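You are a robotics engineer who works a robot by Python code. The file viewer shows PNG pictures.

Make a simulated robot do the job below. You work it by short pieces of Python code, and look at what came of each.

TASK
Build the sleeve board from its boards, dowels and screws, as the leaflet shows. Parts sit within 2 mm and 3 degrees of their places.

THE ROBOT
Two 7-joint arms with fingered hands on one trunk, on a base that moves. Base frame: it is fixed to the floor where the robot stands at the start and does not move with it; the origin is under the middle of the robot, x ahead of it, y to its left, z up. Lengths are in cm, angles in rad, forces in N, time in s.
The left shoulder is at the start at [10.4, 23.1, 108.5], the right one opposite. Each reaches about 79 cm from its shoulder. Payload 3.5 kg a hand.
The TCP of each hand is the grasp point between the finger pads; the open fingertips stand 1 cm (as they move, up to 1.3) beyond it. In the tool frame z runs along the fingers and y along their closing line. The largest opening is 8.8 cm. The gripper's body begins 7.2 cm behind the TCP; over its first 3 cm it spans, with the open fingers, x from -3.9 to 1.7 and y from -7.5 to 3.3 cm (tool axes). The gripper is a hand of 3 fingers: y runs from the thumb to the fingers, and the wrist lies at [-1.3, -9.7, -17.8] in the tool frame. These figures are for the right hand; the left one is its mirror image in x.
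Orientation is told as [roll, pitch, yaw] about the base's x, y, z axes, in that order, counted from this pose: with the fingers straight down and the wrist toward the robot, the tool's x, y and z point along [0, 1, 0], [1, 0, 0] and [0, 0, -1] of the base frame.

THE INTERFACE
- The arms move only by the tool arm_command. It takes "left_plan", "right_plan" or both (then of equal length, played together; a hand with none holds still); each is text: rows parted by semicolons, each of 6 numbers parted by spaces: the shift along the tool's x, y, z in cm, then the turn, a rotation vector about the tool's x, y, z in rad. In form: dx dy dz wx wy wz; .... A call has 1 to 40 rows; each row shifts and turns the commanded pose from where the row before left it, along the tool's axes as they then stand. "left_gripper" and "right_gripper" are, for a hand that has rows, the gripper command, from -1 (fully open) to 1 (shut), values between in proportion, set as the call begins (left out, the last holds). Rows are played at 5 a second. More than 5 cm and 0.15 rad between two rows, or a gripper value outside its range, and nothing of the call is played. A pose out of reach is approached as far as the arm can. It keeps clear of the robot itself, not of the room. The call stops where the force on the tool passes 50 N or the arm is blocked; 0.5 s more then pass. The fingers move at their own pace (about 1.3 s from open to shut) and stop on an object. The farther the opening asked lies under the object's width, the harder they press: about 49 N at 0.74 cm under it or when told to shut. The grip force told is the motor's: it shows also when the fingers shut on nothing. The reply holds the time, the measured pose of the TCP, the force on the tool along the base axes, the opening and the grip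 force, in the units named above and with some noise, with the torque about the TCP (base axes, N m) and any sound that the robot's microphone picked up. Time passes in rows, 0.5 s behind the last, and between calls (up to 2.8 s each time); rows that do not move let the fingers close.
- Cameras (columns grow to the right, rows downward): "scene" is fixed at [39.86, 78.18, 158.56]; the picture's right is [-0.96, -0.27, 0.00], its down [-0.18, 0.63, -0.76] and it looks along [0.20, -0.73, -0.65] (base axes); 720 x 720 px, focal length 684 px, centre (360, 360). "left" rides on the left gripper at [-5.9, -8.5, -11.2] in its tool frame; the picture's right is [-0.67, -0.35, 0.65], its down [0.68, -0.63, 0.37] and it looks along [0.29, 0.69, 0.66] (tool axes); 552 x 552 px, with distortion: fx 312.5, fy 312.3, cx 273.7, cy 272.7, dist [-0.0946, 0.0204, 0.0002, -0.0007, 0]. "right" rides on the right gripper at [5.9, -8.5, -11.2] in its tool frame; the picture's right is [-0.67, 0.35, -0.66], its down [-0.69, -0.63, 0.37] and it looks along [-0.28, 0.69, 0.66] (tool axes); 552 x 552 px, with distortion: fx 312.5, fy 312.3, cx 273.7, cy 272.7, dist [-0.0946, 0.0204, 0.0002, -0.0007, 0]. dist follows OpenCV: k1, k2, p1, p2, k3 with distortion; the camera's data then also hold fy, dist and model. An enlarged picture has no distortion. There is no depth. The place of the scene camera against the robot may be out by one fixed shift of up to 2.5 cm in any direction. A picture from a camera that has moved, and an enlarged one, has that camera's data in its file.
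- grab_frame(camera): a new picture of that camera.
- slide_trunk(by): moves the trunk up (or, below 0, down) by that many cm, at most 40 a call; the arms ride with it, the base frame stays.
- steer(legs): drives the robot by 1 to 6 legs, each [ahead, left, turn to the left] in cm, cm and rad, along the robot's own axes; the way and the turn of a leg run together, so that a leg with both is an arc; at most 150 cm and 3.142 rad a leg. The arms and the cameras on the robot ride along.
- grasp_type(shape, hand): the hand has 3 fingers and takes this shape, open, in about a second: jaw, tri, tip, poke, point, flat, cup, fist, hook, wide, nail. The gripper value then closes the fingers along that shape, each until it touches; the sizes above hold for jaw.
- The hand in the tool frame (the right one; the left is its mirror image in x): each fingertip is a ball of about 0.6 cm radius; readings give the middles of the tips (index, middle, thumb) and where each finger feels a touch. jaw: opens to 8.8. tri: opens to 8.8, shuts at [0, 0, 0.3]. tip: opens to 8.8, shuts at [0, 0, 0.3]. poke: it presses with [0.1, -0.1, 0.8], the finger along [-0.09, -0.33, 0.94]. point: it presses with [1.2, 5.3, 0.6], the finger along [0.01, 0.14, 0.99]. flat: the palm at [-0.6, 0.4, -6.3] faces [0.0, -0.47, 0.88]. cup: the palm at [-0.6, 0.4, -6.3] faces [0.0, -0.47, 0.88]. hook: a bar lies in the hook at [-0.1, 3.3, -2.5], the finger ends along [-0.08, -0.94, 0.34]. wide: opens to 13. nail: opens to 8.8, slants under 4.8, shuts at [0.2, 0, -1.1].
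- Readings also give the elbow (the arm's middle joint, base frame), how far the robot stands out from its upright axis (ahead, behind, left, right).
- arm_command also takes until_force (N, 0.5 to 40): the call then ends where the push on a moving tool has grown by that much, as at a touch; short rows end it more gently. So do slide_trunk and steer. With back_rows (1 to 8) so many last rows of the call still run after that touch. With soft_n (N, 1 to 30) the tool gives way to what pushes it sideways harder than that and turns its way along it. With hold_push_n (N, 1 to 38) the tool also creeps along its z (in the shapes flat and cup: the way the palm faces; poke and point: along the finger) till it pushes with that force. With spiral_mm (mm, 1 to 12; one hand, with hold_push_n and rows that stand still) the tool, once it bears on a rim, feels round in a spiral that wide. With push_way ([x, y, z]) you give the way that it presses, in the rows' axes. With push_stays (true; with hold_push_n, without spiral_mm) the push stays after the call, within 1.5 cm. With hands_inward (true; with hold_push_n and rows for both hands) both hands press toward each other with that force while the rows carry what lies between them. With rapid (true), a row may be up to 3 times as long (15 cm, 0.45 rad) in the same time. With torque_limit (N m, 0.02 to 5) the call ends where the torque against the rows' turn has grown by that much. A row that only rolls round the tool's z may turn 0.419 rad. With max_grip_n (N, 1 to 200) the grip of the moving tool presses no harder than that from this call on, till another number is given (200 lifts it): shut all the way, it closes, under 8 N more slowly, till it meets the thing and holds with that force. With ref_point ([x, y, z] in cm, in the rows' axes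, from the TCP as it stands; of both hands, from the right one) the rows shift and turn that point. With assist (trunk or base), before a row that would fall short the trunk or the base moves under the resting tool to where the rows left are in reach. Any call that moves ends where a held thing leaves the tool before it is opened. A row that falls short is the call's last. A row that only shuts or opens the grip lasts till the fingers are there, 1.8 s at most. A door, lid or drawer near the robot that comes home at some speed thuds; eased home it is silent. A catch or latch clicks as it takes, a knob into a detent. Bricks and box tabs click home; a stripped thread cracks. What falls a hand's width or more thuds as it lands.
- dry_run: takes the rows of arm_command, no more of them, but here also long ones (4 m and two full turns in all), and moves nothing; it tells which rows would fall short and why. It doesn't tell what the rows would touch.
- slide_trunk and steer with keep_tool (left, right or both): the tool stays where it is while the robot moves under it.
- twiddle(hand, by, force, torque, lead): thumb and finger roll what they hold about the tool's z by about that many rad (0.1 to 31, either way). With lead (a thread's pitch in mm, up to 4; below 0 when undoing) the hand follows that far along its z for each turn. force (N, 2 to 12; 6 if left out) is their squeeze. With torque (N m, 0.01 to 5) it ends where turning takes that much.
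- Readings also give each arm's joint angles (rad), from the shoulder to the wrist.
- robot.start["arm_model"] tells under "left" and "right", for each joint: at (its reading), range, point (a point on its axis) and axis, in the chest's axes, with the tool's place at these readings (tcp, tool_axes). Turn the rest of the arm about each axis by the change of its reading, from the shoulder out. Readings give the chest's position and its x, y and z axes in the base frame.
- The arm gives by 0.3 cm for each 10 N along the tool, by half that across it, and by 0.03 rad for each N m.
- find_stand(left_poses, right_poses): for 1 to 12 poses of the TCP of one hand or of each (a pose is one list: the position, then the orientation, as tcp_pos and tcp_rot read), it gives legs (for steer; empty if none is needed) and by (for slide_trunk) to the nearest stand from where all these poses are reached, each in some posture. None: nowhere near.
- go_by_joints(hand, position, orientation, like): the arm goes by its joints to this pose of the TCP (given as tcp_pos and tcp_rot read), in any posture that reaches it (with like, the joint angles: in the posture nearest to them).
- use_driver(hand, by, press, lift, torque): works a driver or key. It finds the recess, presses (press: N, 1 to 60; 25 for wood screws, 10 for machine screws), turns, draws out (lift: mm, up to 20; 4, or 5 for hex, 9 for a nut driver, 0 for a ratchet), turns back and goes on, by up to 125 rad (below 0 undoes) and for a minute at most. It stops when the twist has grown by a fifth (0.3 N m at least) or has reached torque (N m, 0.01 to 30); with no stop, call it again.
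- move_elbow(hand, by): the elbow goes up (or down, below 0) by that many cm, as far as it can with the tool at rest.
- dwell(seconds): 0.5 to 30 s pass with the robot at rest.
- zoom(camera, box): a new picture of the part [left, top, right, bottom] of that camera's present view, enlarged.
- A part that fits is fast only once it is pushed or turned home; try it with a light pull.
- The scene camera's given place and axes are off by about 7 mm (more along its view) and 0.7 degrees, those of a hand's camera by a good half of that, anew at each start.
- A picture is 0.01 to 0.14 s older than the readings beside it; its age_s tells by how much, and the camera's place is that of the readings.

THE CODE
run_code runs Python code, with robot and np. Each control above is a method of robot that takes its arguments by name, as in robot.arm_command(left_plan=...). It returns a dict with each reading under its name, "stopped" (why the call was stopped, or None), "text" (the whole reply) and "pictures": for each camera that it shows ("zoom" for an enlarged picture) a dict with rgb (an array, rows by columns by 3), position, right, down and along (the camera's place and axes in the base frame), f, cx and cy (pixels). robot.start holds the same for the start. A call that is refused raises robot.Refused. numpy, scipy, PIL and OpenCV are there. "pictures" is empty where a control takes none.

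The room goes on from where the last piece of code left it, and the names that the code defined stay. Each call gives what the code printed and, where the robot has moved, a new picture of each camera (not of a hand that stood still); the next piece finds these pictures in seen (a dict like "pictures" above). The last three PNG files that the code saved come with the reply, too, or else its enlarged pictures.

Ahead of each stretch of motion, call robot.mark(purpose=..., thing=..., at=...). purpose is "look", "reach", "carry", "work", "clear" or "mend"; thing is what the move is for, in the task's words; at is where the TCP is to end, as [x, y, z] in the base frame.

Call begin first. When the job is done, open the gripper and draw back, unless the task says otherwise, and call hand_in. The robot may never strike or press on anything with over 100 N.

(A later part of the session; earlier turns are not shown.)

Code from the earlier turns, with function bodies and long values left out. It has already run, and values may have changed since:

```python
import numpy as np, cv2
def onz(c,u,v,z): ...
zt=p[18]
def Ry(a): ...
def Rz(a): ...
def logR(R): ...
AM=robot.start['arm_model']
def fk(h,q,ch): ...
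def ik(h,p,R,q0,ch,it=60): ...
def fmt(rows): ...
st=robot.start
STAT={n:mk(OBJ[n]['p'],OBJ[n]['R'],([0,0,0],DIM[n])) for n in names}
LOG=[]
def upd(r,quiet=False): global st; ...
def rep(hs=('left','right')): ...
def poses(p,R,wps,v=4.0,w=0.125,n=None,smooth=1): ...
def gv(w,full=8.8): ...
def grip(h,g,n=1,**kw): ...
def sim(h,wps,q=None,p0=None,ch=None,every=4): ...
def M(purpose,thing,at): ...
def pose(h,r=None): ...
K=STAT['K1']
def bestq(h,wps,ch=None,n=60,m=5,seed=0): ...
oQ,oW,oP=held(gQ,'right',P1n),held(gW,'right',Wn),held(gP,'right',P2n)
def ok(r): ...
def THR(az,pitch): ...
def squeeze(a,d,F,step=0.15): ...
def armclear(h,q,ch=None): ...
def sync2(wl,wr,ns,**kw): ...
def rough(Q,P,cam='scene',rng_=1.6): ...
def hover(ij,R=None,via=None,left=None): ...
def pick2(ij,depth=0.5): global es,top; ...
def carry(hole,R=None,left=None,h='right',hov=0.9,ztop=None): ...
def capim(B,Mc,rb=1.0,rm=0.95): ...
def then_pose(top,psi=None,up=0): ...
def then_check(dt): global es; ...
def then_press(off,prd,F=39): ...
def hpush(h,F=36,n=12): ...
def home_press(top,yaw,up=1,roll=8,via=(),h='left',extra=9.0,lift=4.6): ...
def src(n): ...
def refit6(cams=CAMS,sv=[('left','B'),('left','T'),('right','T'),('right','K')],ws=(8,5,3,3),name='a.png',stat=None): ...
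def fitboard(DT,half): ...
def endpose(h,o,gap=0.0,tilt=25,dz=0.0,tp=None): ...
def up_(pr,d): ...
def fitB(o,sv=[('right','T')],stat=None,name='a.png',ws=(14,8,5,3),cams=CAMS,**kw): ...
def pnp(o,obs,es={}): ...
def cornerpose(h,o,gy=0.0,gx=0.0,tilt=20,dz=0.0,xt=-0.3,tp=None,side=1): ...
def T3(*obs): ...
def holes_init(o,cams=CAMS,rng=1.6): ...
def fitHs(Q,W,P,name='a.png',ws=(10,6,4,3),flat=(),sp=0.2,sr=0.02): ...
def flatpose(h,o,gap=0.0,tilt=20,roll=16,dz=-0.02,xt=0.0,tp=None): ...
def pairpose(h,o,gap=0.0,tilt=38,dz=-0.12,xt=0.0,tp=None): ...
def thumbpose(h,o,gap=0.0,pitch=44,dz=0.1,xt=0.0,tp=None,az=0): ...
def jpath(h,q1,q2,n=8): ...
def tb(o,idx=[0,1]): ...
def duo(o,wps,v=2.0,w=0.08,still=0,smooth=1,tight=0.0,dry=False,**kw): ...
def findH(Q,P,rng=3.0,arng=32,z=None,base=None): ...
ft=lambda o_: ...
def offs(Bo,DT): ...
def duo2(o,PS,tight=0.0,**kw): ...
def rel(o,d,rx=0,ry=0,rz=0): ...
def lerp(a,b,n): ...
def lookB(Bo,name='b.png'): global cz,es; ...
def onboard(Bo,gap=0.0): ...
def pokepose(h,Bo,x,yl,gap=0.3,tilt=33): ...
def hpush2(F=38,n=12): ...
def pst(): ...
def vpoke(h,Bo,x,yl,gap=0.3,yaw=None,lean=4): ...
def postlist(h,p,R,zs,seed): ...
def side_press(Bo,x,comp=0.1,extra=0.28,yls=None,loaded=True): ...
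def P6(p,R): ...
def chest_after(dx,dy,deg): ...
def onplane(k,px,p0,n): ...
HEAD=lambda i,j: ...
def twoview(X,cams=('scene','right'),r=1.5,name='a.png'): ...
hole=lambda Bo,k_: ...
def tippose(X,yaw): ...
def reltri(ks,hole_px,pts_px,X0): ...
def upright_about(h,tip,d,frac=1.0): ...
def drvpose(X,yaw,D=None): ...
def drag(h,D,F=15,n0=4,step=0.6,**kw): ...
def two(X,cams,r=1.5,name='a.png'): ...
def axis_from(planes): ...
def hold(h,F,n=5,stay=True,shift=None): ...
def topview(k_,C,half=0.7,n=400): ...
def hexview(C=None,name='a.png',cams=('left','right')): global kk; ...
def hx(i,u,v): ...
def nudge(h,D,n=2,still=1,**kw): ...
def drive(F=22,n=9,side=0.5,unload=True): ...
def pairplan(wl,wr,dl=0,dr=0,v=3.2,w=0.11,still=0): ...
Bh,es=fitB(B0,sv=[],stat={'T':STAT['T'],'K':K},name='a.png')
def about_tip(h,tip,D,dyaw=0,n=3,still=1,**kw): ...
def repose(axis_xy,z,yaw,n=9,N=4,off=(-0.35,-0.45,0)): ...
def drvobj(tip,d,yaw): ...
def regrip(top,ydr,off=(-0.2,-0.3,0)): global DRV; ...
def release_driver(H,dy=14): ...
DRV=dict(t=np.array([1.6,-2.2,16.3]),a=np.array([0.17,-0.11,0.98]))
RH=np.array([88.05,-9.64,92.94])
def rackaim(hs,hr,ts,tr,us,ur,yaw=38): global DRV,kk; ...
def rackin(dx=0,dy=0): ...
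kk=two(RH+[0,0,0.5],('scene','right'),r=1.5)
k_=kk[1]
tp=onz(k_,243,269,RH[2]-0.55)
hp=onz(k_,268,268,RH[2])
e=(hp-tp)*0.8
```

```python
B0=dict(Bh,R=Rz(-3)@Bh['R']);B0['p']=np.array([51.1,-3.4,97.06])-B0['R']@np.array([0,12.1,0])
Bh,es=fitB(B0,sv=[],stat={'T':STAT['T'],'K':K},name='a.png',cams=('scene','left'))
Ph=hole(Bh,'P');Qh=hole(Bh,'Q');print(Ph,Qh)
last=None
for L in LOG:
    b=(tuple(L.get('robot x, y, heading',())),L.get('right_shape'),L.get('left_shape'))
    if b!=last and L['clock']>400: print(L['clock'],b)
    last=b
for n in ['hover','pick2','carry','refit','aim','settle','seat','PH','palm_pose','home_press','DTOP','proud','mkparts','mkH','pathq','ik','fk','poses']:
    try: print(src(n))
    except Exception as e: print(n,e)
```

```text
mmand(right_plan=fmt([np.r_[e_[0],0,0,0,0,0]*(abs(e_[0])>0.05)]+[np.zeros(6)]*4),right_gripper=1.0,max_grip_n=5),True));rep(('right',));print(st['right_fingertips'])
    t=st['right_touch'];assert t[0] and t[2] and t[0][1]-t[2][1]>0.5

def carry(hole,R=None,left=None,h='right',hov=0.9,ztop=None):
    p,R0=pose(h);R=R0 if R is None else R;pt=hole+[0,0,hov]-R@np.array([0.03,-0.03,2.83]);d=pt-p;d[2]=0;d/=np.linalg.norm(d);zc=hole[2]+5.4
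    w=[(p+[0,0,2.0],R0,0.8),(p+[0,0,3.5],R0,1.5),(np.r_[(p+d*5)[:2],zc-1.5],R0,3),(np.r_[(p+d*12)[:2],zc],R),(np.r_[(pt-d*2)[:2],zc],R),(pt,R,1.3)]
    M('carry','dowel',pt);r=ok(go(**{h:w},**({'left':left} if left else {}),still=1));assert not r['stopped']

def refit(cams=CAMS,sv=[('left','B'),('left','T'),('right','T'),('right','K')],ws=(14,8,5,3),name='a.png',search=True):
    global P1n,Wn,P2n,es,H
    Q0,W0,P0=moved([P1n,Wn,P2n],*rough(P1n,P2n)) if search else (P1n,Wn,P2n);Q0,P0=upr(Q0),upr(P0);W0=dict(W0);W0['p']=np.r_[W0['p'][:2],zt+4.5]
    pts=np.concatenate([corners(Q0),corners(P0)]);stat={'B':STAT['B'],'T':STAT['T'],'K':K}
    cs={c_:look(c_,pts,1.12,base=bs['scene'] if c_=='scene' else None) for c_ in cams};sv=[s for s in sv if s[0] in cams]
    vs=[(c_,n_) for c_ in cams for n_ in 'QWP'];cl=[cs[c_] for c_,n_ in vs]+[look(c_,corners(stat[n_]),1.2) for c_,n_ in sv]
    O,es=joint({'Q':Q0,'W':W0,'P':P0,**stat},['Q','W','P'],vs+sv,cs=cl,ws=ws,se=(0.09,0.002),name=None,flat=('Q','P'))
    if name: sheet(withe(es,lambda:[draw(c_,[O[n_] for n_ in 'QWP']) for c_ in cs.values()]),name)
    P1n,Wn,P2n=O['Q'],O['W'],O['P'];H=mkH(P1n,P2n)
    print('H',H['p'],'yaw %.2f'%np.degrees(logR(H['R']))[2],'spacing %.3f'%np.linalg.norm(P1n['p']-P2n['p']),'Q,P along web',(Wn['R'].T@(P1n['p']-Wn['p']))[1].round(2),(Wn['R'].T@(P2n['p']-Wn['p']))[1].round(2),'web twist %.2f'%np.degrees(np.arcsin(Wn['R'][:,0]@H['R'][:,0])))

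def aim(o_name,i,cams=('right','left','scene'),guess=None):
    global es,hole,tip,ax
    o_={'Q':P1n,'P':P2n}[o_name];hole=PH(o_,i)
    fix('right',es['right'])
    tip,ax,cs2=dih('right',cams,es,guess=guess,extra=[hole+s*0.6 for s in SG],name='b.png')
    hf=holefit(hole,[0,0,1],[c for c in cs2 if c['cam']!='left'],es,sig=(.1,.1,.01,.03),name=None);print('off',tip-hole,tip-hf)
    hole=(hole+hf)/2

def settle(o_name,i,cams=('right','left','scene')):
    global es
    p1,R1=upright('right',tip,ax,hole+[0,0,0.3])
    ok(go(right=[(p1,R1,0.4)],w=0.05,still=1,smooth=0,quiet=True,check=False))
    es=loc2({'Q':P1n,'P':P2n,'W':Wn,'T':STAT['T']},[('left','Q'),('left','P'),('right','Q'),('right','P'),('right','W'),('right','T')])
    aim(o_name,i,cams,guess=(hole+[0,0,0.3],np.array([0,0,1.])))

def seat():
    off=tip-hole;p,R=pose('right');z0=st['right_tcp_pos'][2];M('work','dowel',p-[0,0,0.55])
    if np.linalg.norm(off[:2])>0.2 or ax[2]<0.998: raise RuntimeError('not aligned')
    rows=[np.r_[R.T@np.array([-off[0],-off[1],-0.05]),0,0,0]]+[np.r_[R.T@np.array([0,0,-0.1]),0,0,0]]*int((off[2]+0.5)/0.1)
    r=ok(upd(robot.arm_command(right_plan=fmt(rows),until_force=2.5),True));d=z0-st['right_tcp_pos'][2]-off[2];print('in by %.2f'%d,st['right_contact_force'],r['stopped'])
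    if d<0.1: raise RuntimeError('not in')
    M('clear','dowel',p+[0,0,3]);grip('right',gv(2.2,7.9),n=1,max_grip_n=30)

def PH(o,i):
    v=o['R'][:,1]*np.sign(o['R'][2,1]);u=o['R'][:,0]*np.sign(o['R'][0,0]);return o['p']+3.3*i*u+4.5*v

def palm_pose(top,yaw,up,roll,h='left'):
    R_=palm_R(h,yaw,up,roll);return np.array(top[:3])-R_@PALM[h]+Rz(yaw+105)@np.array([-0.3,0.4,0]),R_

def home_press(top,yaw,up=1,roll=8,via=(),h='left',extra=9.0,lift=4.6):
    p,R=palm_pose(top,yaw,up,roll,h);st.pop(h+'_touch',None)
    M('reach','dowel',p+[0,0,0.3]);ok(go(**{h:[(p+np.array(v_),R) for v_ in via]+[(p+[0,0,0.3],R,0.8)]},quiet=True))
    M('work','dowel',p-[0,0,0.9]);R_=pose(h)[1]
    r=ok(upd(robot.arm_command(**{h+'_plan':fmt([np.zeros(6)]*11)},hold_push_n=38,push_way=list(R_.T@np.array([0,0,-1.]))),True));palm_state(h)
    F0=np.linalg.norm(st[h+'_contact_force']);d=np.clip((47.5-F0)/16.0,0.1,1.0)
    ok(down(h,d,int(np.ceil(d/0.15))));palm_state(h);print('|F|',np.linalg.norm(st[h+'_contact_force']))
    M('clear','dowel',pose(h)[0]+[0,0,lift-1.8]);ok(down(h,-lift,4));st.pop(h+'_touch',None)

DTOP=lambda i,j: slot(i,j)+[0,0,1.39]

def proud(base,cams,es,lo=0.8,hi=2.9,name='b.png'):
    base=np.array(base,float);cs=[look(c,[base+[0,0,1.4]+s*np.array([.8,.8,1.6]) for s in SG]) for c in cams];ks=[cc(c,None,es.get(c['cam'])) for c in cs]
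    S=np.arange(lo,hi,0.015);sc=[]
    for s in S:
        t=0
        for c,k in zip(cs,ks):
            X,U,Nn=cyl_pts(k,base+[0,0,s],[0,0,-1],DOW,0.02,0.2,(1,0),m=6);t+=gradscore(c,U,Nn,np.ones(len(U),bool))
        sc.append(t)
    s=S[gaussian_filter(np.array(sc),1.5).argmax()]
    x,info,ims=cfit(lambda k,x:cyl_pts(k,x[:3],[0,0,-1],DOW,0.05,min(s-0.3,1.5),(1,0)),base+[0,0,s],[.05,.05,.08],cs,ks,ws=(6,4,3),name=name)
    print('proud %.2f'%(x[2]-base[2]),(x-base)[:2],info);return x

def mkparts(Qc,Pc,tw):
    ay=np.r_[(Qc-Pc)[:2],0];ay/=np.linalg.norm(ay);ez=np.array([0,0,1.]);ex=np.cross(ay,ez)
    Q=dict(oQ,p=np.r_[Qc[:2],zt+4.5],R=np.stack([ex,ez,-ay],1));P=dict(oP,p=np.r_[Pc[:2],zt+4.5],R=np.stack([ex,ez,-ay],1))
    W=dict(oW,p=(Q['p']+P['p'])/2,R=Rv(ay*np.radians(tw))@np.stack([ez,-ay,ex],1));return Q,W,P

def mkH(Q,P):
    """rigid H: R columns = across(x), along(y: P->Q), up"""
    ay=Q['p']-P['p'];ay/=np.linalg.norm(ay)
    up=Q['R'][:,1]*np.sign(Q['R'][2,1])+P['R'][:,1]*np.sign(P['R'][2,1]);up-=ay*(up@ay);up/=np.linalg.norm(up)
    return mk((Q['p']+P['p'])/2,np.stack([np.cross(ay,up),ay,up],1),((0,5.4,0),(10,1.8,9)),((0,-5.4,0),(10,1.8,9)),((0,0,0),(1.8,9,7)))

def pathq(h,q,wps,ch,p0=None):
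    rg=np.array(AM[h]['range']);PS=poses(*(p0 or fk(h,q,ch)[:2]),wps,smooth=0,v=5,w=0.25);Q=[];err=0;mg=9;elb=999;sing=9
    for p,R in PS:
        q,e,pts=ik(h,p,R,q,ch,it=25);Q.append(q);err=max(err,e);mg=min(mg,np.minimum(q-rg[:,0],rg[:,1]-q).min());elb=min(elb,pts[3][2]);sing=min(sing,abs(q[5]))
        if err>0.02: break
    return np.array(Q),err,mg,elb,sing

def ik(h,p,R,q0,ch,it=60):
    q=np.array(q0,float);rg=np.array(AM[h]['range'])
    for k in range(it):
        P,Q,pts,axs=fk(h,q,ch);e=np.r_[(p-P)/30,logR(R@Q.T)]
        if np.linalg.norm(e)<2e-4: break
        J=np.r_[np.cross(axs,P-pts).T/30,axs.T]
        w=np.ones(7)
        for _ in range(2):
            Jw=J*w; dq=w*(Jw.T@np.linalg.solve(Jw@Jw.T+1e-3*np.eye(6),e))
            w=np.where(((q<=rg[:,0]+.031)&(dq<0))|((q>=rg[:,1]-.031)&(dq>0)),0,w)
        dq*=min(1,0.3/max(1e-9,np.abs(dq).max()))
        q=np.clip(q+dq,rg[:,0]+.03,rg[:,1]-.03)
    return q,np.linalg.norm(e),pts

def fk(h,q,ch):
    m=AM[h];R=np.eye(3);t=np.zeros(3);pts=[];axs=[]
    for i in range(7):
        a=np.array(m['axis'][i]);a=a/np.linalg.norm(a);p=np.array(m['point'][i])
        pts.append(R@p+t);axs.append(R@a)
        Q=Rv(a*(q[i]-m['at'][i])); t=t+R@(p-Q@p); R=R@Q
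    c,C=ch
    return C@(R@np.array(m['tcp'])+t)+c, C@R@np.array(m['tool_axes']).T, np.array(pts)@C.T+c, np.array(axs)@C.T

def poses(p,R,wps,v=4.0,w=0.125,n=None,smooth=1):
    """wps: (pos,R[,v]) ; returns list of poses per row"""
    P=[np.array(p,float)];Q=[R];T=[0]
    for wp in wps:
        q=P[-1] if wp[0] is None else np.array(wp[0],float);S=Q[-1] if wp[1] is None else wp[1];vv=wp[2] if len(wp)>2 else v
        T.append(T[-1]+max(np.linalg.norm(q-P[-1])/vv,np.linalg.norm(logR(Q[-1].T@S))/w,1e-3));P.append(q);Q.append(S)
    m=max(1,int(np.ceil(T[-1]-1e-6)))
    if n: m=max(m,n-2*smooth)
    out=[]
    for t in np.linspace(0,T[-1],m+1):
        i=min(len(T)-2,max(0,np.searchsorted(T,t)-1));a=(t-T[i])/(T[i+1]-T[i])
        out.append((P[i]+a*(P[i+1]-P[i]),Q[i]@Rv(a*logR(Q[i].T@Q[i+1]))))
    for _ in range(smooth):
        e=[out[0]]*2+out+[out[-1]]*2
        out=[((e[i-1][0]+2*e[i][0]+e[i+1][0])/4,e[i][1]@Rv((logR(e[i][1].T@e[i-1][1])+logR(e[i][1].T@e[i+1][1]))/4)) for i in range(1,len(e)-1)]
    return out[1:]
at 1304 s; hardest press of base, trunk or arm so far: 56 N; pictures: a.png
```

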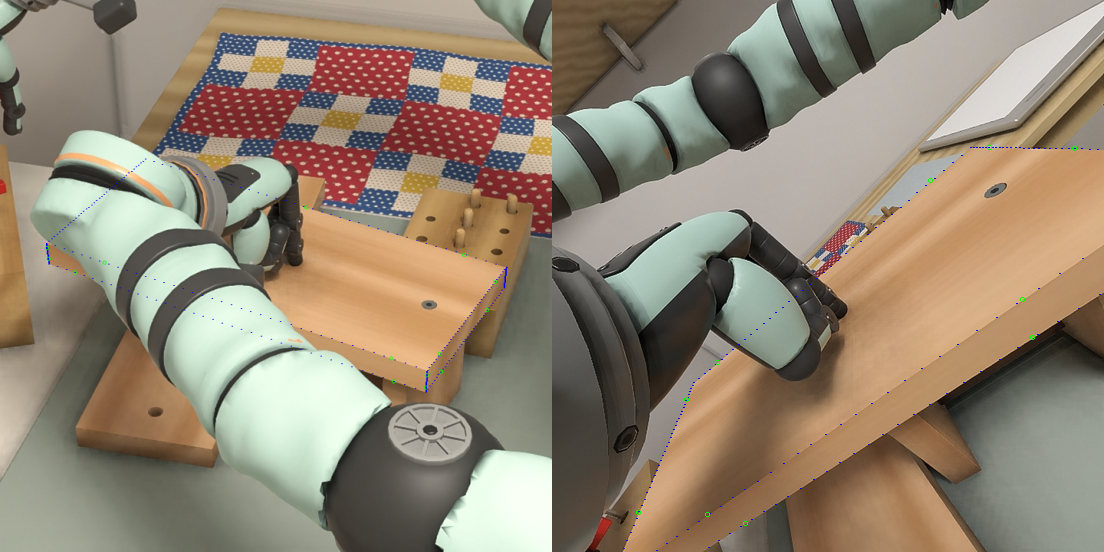

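```python
bhole=hole
print(Bh,Ph,Qh,np.degrees(logR(Bh['R'])))
last=None
for L in LOG:
    b=(tuple(L.get('robot x, y, heading',())),L.get('right_shape'),L.get('left_shape'))
    if b!=last and L['clock']>400: print(L['clock'],b)
    last=b
print(oP,oQ,oW,STAT['T'],K)
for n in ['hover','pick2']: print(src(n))
```

```text
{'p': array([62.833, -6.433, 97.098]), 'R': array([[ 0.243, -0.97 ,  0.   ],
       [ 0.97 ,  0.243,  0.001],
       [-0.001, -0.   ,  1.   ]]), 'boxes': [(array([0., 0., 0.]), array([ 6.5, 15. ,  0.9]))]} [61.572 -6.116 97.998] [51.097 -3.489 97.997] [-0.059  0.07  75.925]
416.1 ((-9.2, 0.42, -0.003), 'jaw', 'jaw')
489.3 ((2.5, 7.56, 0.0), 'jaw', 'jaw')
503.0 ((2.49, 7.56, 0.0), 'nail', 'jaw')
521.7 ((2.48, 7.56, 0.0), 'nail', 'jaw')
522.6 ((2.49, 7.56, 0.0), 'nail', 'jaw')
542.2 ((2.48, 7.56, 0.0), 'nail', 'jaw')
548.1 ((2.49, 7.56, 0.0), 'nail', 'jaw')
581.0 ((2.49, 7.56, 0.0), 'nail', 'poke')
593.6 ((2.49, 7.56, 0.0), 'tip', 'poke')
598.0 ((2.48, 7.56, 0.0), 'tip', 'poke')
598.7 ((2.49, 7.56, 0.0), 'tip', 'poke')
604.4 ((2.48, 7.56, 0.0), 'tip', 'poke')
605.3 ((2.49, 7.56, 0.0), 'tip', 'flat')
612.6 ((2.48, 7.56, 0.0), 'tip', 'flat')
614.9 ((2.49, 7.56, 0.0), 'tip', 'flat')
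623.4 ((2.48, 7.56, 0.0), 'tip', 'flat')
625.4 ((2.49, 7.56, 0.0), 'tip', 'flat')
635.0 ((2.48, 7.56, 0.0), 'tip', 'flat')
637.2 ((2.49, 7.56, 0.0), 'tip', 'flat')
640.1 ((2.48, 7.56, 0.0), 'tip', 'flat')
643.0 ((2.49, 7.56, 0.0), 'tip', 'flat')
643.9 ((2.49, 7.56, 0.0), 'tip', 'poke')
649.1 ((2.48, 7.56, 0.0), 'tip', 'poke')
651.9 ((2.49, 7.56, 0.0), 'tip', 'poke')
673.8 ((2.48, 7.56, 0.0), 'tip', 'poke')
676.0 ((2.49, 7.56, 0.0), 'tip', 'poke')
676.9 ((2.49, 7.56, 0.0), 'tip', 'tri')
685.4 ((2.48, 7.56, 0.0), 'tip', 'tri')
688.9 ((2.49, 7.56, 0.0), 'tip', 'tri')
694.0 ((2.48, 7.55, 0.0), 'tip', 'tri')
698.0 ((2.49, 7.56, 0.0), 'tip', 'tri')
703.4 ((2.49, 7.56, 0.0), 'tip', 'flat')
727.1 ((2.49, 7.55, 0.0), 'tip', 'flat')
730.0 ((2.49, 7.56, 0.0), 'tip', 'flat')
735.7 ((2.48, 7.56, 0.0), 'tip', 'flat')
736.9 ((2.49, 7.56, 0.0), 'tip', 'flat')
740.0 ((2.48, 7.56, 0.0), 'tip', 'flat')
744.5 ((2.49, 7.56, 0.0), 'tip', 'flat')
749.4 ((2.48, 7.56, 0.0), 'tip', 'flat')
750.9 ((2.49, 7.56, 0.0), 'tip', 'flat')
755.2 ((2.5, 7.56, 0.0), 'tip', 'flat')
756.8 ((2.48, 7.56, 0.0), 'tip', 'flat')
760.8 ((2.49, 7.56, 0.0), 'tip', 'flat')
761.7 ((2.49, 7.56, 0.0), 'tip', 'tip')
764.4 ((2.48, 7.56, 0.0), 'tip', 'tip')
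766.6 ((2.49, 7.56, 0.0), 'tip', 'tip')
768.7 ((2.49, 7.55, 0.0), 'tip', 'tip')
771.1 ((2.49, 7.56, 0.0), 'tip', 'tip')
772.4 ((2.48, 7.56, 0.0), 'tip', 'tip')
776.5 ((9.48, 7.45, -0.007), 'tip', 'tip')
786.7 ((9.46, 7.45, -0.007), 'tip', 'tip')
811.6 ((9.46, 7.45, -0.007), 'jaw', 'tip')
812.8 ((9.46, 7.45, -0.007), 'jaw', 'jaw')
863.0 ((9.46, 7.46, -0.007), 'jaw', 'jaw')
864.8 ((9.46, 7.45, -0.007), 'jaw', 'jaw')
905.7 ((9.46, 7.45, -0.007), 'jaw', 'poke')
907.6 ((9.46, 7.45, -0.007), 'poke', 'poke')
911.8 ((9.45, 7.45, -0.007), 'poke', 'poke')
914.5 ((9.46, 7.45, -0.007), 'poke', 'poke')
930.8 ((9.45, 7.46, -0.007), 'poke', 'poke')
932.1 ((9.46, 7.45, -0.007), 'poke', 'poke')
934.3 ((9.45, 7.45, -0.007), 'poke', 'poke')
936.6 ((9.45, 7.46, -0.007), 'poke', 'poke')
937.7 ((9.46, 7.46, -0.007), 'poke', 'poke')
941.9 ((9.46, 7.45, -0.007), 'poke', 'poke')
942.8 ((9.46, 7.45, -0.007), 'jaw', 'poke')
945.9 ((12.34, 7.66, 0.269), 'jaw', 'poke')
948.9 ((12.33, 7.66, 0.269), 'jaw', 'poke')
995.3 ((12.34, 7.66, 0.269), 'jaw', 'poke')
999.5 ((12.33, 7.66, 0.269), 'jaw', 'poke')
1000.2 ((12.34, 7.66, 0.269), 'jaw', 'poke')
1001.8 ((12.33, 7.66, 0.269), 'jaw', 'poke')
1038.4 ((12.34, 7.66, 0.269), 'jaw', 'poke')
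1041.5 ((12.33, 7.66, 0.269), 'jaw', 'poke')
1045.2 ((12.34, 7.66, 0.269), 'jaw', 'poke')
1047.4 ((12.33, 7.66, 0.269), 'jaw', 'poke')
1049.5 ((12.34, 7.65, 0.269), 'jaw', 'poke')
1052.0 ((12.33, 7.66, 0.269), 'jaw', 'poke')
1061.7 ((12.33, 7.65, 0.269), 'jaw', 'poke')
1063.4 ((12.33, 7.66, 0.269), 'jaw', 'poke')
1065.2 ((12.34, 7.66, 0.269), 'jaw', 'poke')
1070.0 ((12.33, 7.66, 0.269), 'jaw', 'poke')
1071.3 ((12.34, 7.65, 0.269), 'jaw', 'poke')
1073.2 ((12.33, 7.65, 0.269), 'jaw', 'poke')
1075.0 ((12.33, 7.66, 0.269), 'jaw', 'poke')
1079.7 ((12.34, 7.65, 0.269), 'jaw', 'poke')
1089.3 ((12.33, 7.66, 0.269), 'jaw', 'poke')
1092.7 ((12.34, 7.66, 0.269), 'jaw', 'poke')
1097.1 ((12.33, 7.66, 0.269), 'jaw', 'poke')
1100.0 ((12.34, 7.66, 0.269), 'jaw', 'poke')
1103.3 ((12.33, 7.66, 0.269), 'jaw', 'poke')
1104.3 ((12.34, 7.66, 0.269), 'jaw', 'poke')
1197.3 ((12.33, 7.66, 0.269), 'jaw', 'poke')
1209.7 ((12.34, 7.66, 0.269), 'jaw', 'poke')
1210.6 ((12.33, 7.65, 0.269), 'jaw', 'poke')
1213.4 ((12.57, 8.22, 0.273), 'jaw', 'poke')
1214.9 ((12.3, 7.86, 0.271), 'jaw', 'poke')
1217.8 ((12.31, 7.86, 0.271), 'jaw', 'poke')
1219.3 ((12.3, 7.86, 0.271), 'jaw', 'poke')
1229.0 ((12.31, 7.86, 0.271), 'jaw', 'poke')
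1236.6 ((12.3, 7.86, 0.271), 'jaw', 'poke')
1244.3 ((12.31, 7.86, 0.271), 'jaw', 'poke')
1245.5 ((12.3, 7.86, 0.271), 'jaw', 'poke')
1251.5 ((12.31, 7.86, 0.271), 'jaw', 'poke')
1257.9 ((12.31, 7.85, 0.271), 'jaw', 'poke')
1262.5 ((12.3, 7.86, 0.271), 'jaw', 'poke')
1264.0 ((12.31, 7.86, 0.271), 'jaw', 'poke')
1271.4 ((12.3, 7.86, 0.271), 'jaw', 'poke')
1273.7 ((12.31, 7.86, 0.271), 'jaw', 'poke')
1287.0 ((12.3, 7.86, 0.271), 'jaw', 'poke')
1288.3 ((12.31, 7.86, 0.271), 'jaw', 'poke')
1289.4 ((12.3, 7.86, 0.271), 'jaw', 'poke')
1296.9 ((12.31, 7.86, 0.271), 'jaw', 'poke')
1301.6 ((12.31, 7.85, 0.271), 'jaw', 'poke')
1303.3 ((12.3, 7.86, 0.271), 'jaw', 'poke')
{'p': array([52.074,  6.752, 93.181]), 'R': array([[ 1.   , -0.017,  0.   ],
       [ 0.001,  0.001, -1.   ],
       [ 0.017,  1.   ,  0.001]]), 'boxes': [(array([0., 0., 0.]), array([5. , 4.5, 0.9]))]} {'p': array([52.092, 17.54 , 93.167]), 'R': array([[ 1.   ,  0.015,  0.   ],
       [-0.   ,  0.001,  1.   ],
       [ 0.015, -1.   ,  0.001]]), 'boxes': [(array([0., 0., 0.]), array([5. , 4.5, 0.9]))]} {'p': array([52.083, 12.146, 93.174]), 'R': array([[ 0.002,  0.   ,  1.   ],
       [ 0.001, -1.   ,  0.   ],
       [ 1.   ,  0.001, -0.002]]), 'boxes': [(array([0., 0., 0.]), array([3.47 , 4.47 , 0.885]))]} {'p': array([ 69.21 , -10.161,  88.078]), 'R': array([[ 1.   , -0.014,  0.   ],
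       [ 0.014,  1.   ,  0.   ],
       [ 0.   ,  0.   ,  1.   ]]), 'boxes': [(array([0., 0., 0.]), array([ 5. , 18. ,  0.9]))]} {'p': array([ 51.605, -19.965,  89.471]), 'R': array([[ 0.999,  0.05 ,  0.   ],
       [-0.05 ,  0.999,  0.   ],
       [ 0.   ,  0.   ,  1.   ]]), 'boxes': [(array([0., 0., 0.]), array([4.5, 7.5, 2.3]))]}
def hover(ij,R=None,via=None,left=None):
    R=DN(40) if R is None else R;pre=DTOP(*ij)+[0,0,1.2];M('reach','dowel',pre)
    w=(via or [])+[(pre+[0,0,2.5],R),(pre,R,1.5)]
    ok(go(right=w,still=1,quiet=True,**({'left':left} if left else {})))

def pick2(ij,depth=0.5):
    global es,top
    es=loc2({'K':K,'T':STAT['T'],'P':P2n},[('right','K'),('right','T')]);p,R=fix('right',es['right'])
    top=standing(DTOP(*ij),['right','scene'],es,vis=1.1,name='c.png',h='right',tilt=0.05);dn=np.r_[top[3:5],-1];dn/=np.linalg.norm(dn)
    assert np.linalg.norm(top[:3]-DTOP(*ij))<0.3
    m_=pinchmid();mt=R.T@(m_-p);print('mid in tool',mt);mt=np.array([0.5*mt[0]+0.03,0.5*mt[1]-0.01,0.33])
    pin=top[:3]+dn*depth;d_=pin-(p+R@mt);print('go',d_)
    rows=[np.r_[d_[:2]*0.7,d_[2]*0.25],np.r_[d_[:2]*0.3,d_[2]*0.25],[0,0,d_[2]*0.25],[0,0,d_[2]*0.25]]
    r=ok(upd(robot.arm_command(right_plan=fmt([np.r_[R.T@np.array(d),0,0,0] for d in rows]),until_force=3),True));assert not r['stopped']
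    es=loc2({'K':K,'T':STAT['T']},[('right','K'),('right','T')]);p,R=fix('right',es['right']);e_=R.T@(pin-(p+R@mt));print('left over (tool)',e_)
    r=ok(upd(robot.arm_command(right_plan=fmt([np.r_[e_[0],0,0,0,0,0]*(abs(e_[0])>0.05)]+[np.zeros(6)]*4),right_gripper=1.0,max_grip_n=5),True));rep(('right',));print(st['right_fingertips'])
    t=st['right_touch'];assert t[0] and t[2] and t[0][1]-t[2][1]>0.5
at 1304 s; hardest press of base, trunk or arm so far: 56 N; pictures: none, as the robot has not moved
```

```python
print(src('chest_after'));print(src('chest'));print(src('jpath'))
AL=8;DG=3.0;XG=2.35
def grip_local(al=AL,d=DG,x=XG):
    z=np.array([-np.cos(np.radians(al)),0,-np.sin(np.radians(al))]);y=np.array([0,-1.,0]);return np.array([x,1.3,-0.9-d]),np.column_stack([np.cross(y,z),y,z])
GL=grip_local()
def asm_R(yaw,th): return Rz(yaw)@Ry(-th)   # th: roll away from the +x side
def hand_at(p,yaw,th): return np.array(p,float),asm_R(yaw,th)@GL[1]
yb=np.degrees(logR(Bh['R']))[2]
G0=(Bh['p']+Bh['R']@GL[0],Bh['R']@GL[1]);print(G0)
print(hand_at([0,0,0],yb,82)[1].round(2));print(hand_at([0,0,0],0,128)[1].round(2))
```

```text
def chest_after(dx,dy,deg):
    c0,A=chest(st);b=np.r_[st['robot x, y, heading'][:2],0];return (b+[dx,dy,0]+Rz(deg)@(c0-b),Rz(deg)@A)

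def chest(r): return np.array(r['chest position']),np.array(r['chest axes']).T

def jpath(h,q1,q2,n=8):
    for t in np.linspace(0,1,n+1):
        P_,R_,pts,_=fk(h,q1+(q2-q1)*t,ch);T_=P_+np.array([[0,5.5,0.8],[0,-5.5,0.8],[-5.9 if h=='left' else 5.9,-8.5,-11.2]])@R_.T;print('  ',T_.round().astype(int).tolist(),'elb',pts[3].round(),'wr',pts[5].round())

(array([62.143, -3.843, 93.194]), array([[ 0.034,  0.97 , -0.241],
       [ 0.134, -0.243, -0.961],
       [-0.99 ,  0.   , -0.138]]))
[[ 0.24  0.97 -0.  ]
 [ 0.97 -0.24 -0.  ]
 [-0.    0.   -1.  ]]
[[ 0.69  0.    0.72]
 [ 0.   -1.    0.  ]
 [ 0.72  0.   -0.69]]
at 1304 s; hardest press of base, trunk or arm so far: 56 N; pictures: none, as the robot has not moved
```

```python
bx,by,bh=st['robot x, y, heading'];ch2=chest_after(2.5-bx,7.56-by,-np.degrees(bh))
PF=np.array([52.0,8.2])
def arc(th,c=PF):
    v=Ry(-th)@np.array([-6.5-GL[0][0],0,0.9-GL[0][2]]);return np.array([c[0]+6.5,c[1],zt])-v
pre=(G0[0]-G0[1][:,2]*6.5+[0,0,1.0],G0[1])
path=[pre,G0,hand_at(G0[0]+[-0.5,4,4],yb,10),hand_at([59,8,103],yb-5,50),hand_at([57.5,11,103],yb-30,85),hand_at([57,9,101],10,112),hand_at(arc(128)+[0,0,1],0,128),hand_at(arc(155),0,136),hand_at(arc(180),0,140)]
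out=bestq('left',path,ch=ch2,n=80)
print(st['left_joint angles'])
```

```text
marg 0.13 [ 0.98 -0.16  0.29  1.43  1.42 -1.51  0.93] -> [ 0.59 -0.03 -0.38  2.38  0.81 -1.87 -0.62] elbmin 78 sing 1.42
  marg 0.13 [ 0.95  0.03  0.04  1.43  1.53 -1.28  0.95] -> [ 0.7   0.23 -0.49  2.39  0.84 -1.77 -0.37] elbmin 80 sing 1.20
  marg 0.12 [ 0.98  0.28 -0.26  1.43  1.67 -0.98  0.94] -> [ 0.9   0.54 -0.69  2.4   0.83 -1.61 -0.06] elbmin 85 sing 0.90
  marg 0.11 [ 1.05  0.47 -0.51  1.44  1.82 -0.72  0.89] -> [ 1.12  0.76 -0.91  2.41  0.78 -1.46  0.19] elbmin 88 sing 0.63
  marg 0.09 [ 1.16  0.63 -0.77  1.44  2.06 -0.49  0.74] -> [ 1.51  0.94 -1.32  2.42  0.66 -1.3   0.56] elbmin 93 sing 0.28
[1.969, 0.016, -1.232, 0.667, -0.983, 1.457, 1.55]
at 1304 s; hardest press of base, trunk or arm so far: 56 N; pictures: none, as the robot has not moved
```

```python
def showq(h,q,path,ch,every=3):
    q,e,_=ik(h,path[0][0],path[0][1],q,ch);print('start err',round(e,4));return sim(h,path[1:],q=q,ch=ch,every=every)
q_=showq('left',out[-1][1],path,ch2)
print('--- present winding')
q_=showq('left',np.array([1.5,0.8,-1.3,1.44,-0.6,0.5,3.0]),path,ch2)
print('--- present winding b')
q_=showq('left',np.array([1.5,0.8,-1.3,1.44,-0.6,0.5,-2.6]),path,ch2)
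```

```text
start err 0.0001
0 [62.8 -1.3 94. ] q [ 1.53  0.73 -1.41  1.44  0.68  0.21  2.14] elb [ 41.  41. 102.] wr [58. 18. 95.] err 0.000
3 [61.2  1.4 98.1] q [ 1.93  0.89 -1.76  1.63  0.74  0.1   2.29] elb [ 41.  42. 114.] wr [ 56.  20. 104.] err 0.000
6 [ 59.8   5.6 101.2] q [ 2.5   0.83 -2.34  1.7   0.65  0.25  2.46] elb [ 36.  37. 127.] wr [ 55.  21. 113.] err 0.000
9 [ 58.7   8.6 103. ] q [ 2.73  0.74 -2.53  1.71  0.18  0.36  2.74] elb [ 32.  34. 132.] wr [ 53.  21. 118.] err 0.000
12 [ 57.9  10.1 103. ] q [ 2.79  0.71 -2.54  1.72 -0.2   0.4   2.78] elb [ 30.  33. 133.] wr [ 52.  19. 120.] err 0.000
15 [ 57.4  10.6 102.6] q [ 2.83  0.7  -2.52  1.78 -0.43  0.34  2.72] elb [ 30.  32. 134.] wr [ 50.  18. 120.] err 0.000
18 [ 57.2   9.6 101.6] q [ 2.81  0.72 -2.47  1.87 -0.56  0.18  2.55] elb [ 30.  33. 134.] wr [ 48.  17. 118.] err 0.000
21 [56.9  8.7 99.9] q [ 2.82  0.67 -2.53  1.98 -0.64 -0.13  2.47] elb [ 30.  32. 134.] wr [ 46.  17. 115.] err 0.000
24 [52.3  8.2 95. ] q [ 2.73  0.58 -2.52  2.3   0.03 -0.87  1.94] elb [ 32.  29. 132.] wr [ 39.  18. 106.] err 0.000
25 [49.6  8.2 92. ] q [ 2.64  0.5  -2.49  2.4   0.17 -1.19  1.95] elb [ 34.  27. 130.] wr [ 35.  18. 102.] err 0.000
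--- present winding
start err 0.0
0 [62.8 -1.3 94. ] q [ 1.4   0.7  -1.21  1.44 -0.25  0.17  2.97] elb [41. 41. 99.] wr [58. 18. 95.] err 0.000
3 [61.2  1.4 98.1] q [ 1.87  0.9  -1.67  1.63  0.03  0.07  2.97] elb [ 41.  43. 113.] wr [ 56.  20. 104.] err 0.000
6 [ 59.8   5.6 101.2] q [ 2.42  0.89 -2.21  1.71  0.09  0.2   2.97] elb [ 36.  39. 126.] wr [ 55.  21. 113.] err 0.000
9 [ 58.7   8.6 103. ] q [ 2.7   0.78 -2.47  1.71 -0.03  0.34  2.92] elb [ 32.  35. 132.] wr [ 53.  21. 118.] err 0.000
12 [ 57.9  10.1 103. ] q [ 2.79  0.71 -2.54  1.72 -0.2   0.4   2.78] elb [ 30.  33. 133.] wr [ 52.  19. 120.] err 0.000
15 [ 57.4  10.6 102.6] q [ 2.83  0.7  -2.52  1.78 -0.43  0.34  2.72] elb [ 30.  32. 134.] wr [ 50.  18. 120.] err 0.000
18 [ 57.2   9.6 101.6] q [ 2.81  0.72 -2.47  1.87 -0.56  0.18  2.55] elb [ 30.  33. 134.] wr [ 48.  17. 118.] err 0.000
21 [56.9  8.7 99.9] q [ 2.82  0.67 -2.53  1.98 -0.64 -0.13  2.47] elb [ 30.  32. 134.] wr [ 46.  17. 115.] err 0.000
24 [52.3  8.2 95. ] q [ 2.73  0.58 -2.52  2.3   0.03 -0.87  1.94] elb [ 32.  29. 132.] wr [ 39.  18. 106.] err 0.000
25 [49.6  8.2 92. ] q [ 2.64  0.5  -2.49  2.4   0.17 -1.19  1.95] elb [ 34.  27. 130.] wr [ 35.  18. 102.] err 0.000
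--- present winding b
start err 0.0
0 [62.8 -1.3 94. ] q [ 1.34  0.67 -1.11  1.44 -0.73  0.2  -2.92] elb [40. 41. 97.] wr [58. 18. 95.] err 0.000
3 [61.2  1.4 98.1] q [ 1.82  0.9  -1.6   1.63 -0.66  0.09 -2.66] elb [ 41.  43. 112.] wr [ 56.  20. 104.] err 0.000
6 [ 59.8   5.6 101.2] q [ 2.29  0.96 -2.01  1.71 -0.73  0.24 -2.61] elb [ 37.  42. 123.] wr [ 55.  21. 113.] err 0.000
9 [ 58.7   8.6 103. ] q [ 2.52  0.94 -2.16  1.72 -0.88  0.45 -2.71] elb [ 34.  40. 128.] wr [ 53.  21. 118.] err 0.000
12 [ 57.9  10.1 103. ] q [ 2.6   0.9  -2.2   1.73 -1.02  0.56 -2.93] elb [ 33.  39. 130.] wr [ 52.  19. 120.] err 0.000
15 [ 57.4  10.6 102.6] q [ 2.41  0.99 -1.87  1.81 -1.57  0.81 -2.97] elb [ 35.  41. 126.] wr [ 50.  18. 120.] err 0.003
18 [ 57.2   9.6 101.6] q [ 2.72  0.87 -2.32  1.9  -1.48  0.32 -2.97] elb [ 34.  41. 128.] wr [ 48.  18. 119.] err 0.114
21 [56.9  8.7 99.9] q [ 2.82  0.67 -2.54  1.93 -1.49 -0.09 -2.97] elb [ 30.  31. 134.] wr [ 47.  17. 116.] err 0.042
24 [52.3  8.2 95. ] q [ 1.97  1.08 -1.62  2.31 -2.83  0.94 -2.97] elb [ 38.  48. 110.] wr [ 39.  19. 108.] err 0.340
25 [49.6  8.2 92. ] q [ 1.93  1.1  -1.62  2.36 -2.83  0.95 -2.97] elb [ 38.  49. 110.] wr [ 38.  20. 107.] err 0.422
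at 1304 s; hardest press of base, trunk or arm so far: 56 N; pictures: none, as the robot has not moved
```

```python
def ike(h,p,R,q,ch,ez,it=40):
    """IK with the elbow's height drawn toward ez"""
    rg=np.array(AM[h]['range']);q=np.array(q,float)
    for k in range(it):
        P,Q,pts,axs=fk(h,q,ch);e=np.r_[(p-P)/30,logR(R@Q.T),0.3*(ez-pts[3][2])/30]
        J=np.r_[np.cross(axs,P-pts).T/30,axs.T,[0.3*np.r_[np.cross(axs[:3],pts[3]-pts[:3])[:,2],0,0,0,0]/30]]
        dq=J.T@np.linalg.solve(J@J.T+1e-4*np.eye(7),e);dq*=min(1,0.3/max(1e-9,np.abs(dq).max()));q=np.clip(q+dq,rg[:,0]+.02,rg[:,1]-.02)
        if np.abs(dq).max()<1e-4: break
    return q,np.linalg.norm(e[:6]),pts
qA=np.array([1.16,0.63,-0.77,1.44,2.06,-0.49,0.74])
PSf=[path[0]]+poses(*path[0],path[1:],smooth=0,v=5,w=0.2)
for b in ((2.5,7.56,0),(-3,2,0),(-3,-3,0),(0,-3,0),(-6,0,0),(0,0,-10),(2,-2,-10)):
    ch_=chest_after(b[0]-bx,b[1]-by,b[2]-np.degrees(bh))
    for ez in (99,108):
        q=qA;Q=[];E=0
        for p,R in PSf: q,e,pts=ike('left',p,R,q,ch_,ez);Q.append(q);E=max(E,e)
        Q=np.array(Q);rg=np.array(AM['left']['range']);print(b,ez,'err %.3f'%E,'min|q6| %.2f'%np.abs(Q[:,5]).min(),'marg %.2f'%np.minimum(Q-rg[:,0],rg[:,1]-Q).min(),Q[0].round(2),Q[3].round(2),Q[len(Q)//2].round(2),Q[-1].round(2))
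```

```text
(2.5, 7.56, 0) 99 err 0.133 min|q6| 0.15 marg 0.02 [ 1.36  0.77 -1.13  1.45  2.77 -0.27  0.15] [ 1.34  0.74 -0.91  1.61  1.63 -0.58  1.28] [ 1.41  0.47 -0.32  1.71  1.78 -2.23  1.24] [ 1.3   0.87 -1.1   2.41  0.73 -1.38  0.37]
(2.5, 7.56, 0) 108 err 1.313 min|q6| 0.17 marg 0.02 [ 1.71  0.83 -1.66  1.22  2.84 -0.58 -0.49] [ 1.67  0.88 -1.41  1.62  1.96 -0.17  1.04] [ 1.63  0.83 -0.78  1.73  1.84 -1.65  1.12] [ 1.65  0.96 -1.46  2.42  0.61 -1.26  0.68]
(-3, 2, 0) 99 err 0.186 min|q6| 0.46 marg 0.02 [ 1.36  0.74 -1.05  1.15  2.84 -0.6   0.12] [ 1.33  0.75 -0.81  1.36  2.05 -0.71  0.85] [ 1.4   0.47 -0.17  1.51  1.73 -2.23  0.97] [ 1.16  1.03 -0.92  2.3   0.79 -1.06  0.04]
(-3, 2, 0) 108 err 1.240 min|q6| 0.39 marg 0.02 [ 1.72  0.81 -1.7   0.89  2.84 -0.93 -0.14] [ 1.67  0.9  -1.42  1.38  2.84 -0.39  0.23] [ 1.61  0.88 -0.76  1.52  1.9  -1.6   0.83] [ 1.55  1.16 -1.38  2.31  0.57 -0.89  0.4 ]
(-3, -3, 0) 99 err 0.211 min|q6| 0.55 marg 0.02 [ 1.31  0.83 -1.    1.16  2.84 -0.71  0.14] [ 1.28  0.84 -0.76  1.38  2.19 -0.78  0.75] [ 1.36  0.58 -0.14  1.53  1.82 -2.23  0.92] [ 1.    1.17 -0.76  2.33  0.88 -0.93 -0.14]
(-3, -3, 0) 108 err 1.212 min|q6| 0.49 marg 0.02 [ 1.68  0.91 -1.67  0.9   2.84 -1.03 -0.08] [ 1.62  1.   -1.4   1.39  2.84 -0.49  0.16] [ 1.55  0.99 -0.73  1.54  1.97 -1.59  0.74] [ 1.42  1.34 -1.28  2.34  0.58 -0.73  0.25]
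(0, -3, 0) 99 err 0.182 min|q6| 0.44 marg 0.02 [ 1.26  0.92 -1.01  1.35  2.84 -0.59  0.12] [ 1.23  0.92 -0.78  1.55  2.11 -0.7   0.85] [ 1.32  0.67 -0.2   1.67  1.91 -2.19  1.02] [ 0.95  1.19 -0.75  2.44  0.84 -0.99 -0.05]
(0, -3, 0) 108 err 1.181 min|q6| 0.40 marg 0.02 [ 1.65  1.   -1.63  1.13  2.84 -0.87 -0.23] [ 1.59  1.08 -1.37  1.56  2.83 -0.4   0.24] [ 1.52  1.06 -0.72  1.69  1.98 -1.58  0.83] [ 1.39  1.37 -1.27  2.45  0.55 -0.82  0.32]
(-6, 0, 0) 99 err 0.211 min|q6| 0.62 marg 0.02 [ 1.39  0.67 -0.99  0.92  2.84 -0.79  0.16] [ 1.35  0.7  -0.75  1.18  2.18 -0.83  0.71] [ 1.43  0.36  0.02  1.35  1.6  -2.32  0.82] [ 1.13  1.06 -0.87  2.2   0.86 -0.94 -0.12]
(-6, 0, 0) 108 err 3.606 min|q6| 2.31 marg 0.02 [ 2.15  0.36 -2.55  0.05  2.84 -2.63  1.19] [ 2.95 -0.38 -0.47  0.05  2.84 -2.71 -2.98] [ 2.95 -0.38 -0.5   0.05  2.72 -2.65 -2.98] [ 2.95 -0.38 -0.5   0.05  2.45 -2.43 -2.98]
(0, 0, -10) 99 err 0.145 min|q6| 0.28 marg 0.02 [ 1.06  1.12 -0.87  1.57  2.84 -0.43  0.11] [ 1.04  1.11 -0.64  1.74  1.94 -0.62  1.03] [ 1.19  0.88 -0.13  1.84  1.98 -2.18  1.16] [ 0.73  1.29 -0.55  2.49  0.78 -1.11  0.11]
(0, 0, -10) 108 err 1.198 min|q6| 0.27 marg 0.02 [ 1.52  1.24 -1.54  1.36  2.84 -0.7  -0.38] [ 1.44  1.31 -1.25  1.76  2.56 -0.27  0.45] [ 1.37  1.26 -0.6   1.86  1.98 -1.6   0.96] [ 1.18  1.52 -1.1   2.49  0.53 -0.97  0.45]
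(2, -2, -10) 99 err 0.266 min|q6| 0.27 marg 0.02 [ 0.97  1.19 -0.8   1.66  2.84 -0.43  0.11] [ 0.95  1.17 -0.57  1.83  1.95 -0.62  1.03] [ 1.13  0.96 -0.09  1.93  2.05 -2.18  1.19] [ 0.52  1.34 -0.37  2.49  0.8  -1.07  0.06]
(2, -2, -10) 108 err 1.186 min|q6| 0.27 marg 0.02 [ 1.45  1.33 -1.48  1.47  2.84 -0.68 -0.41] [ 1.36  1.39 -1.18  1.85  2.54 -0.27  0.46] [ 1.29  1.34 -0.51  1.94  2.03 -1.59  0.96] [ 0.9   1.61 -0.83  2.49  0.53 -0.92  0.4 ]
at 1304 s; hardest press of base, trunk or arm so far: 56 N; pictures: none, as the robot has not moved
```

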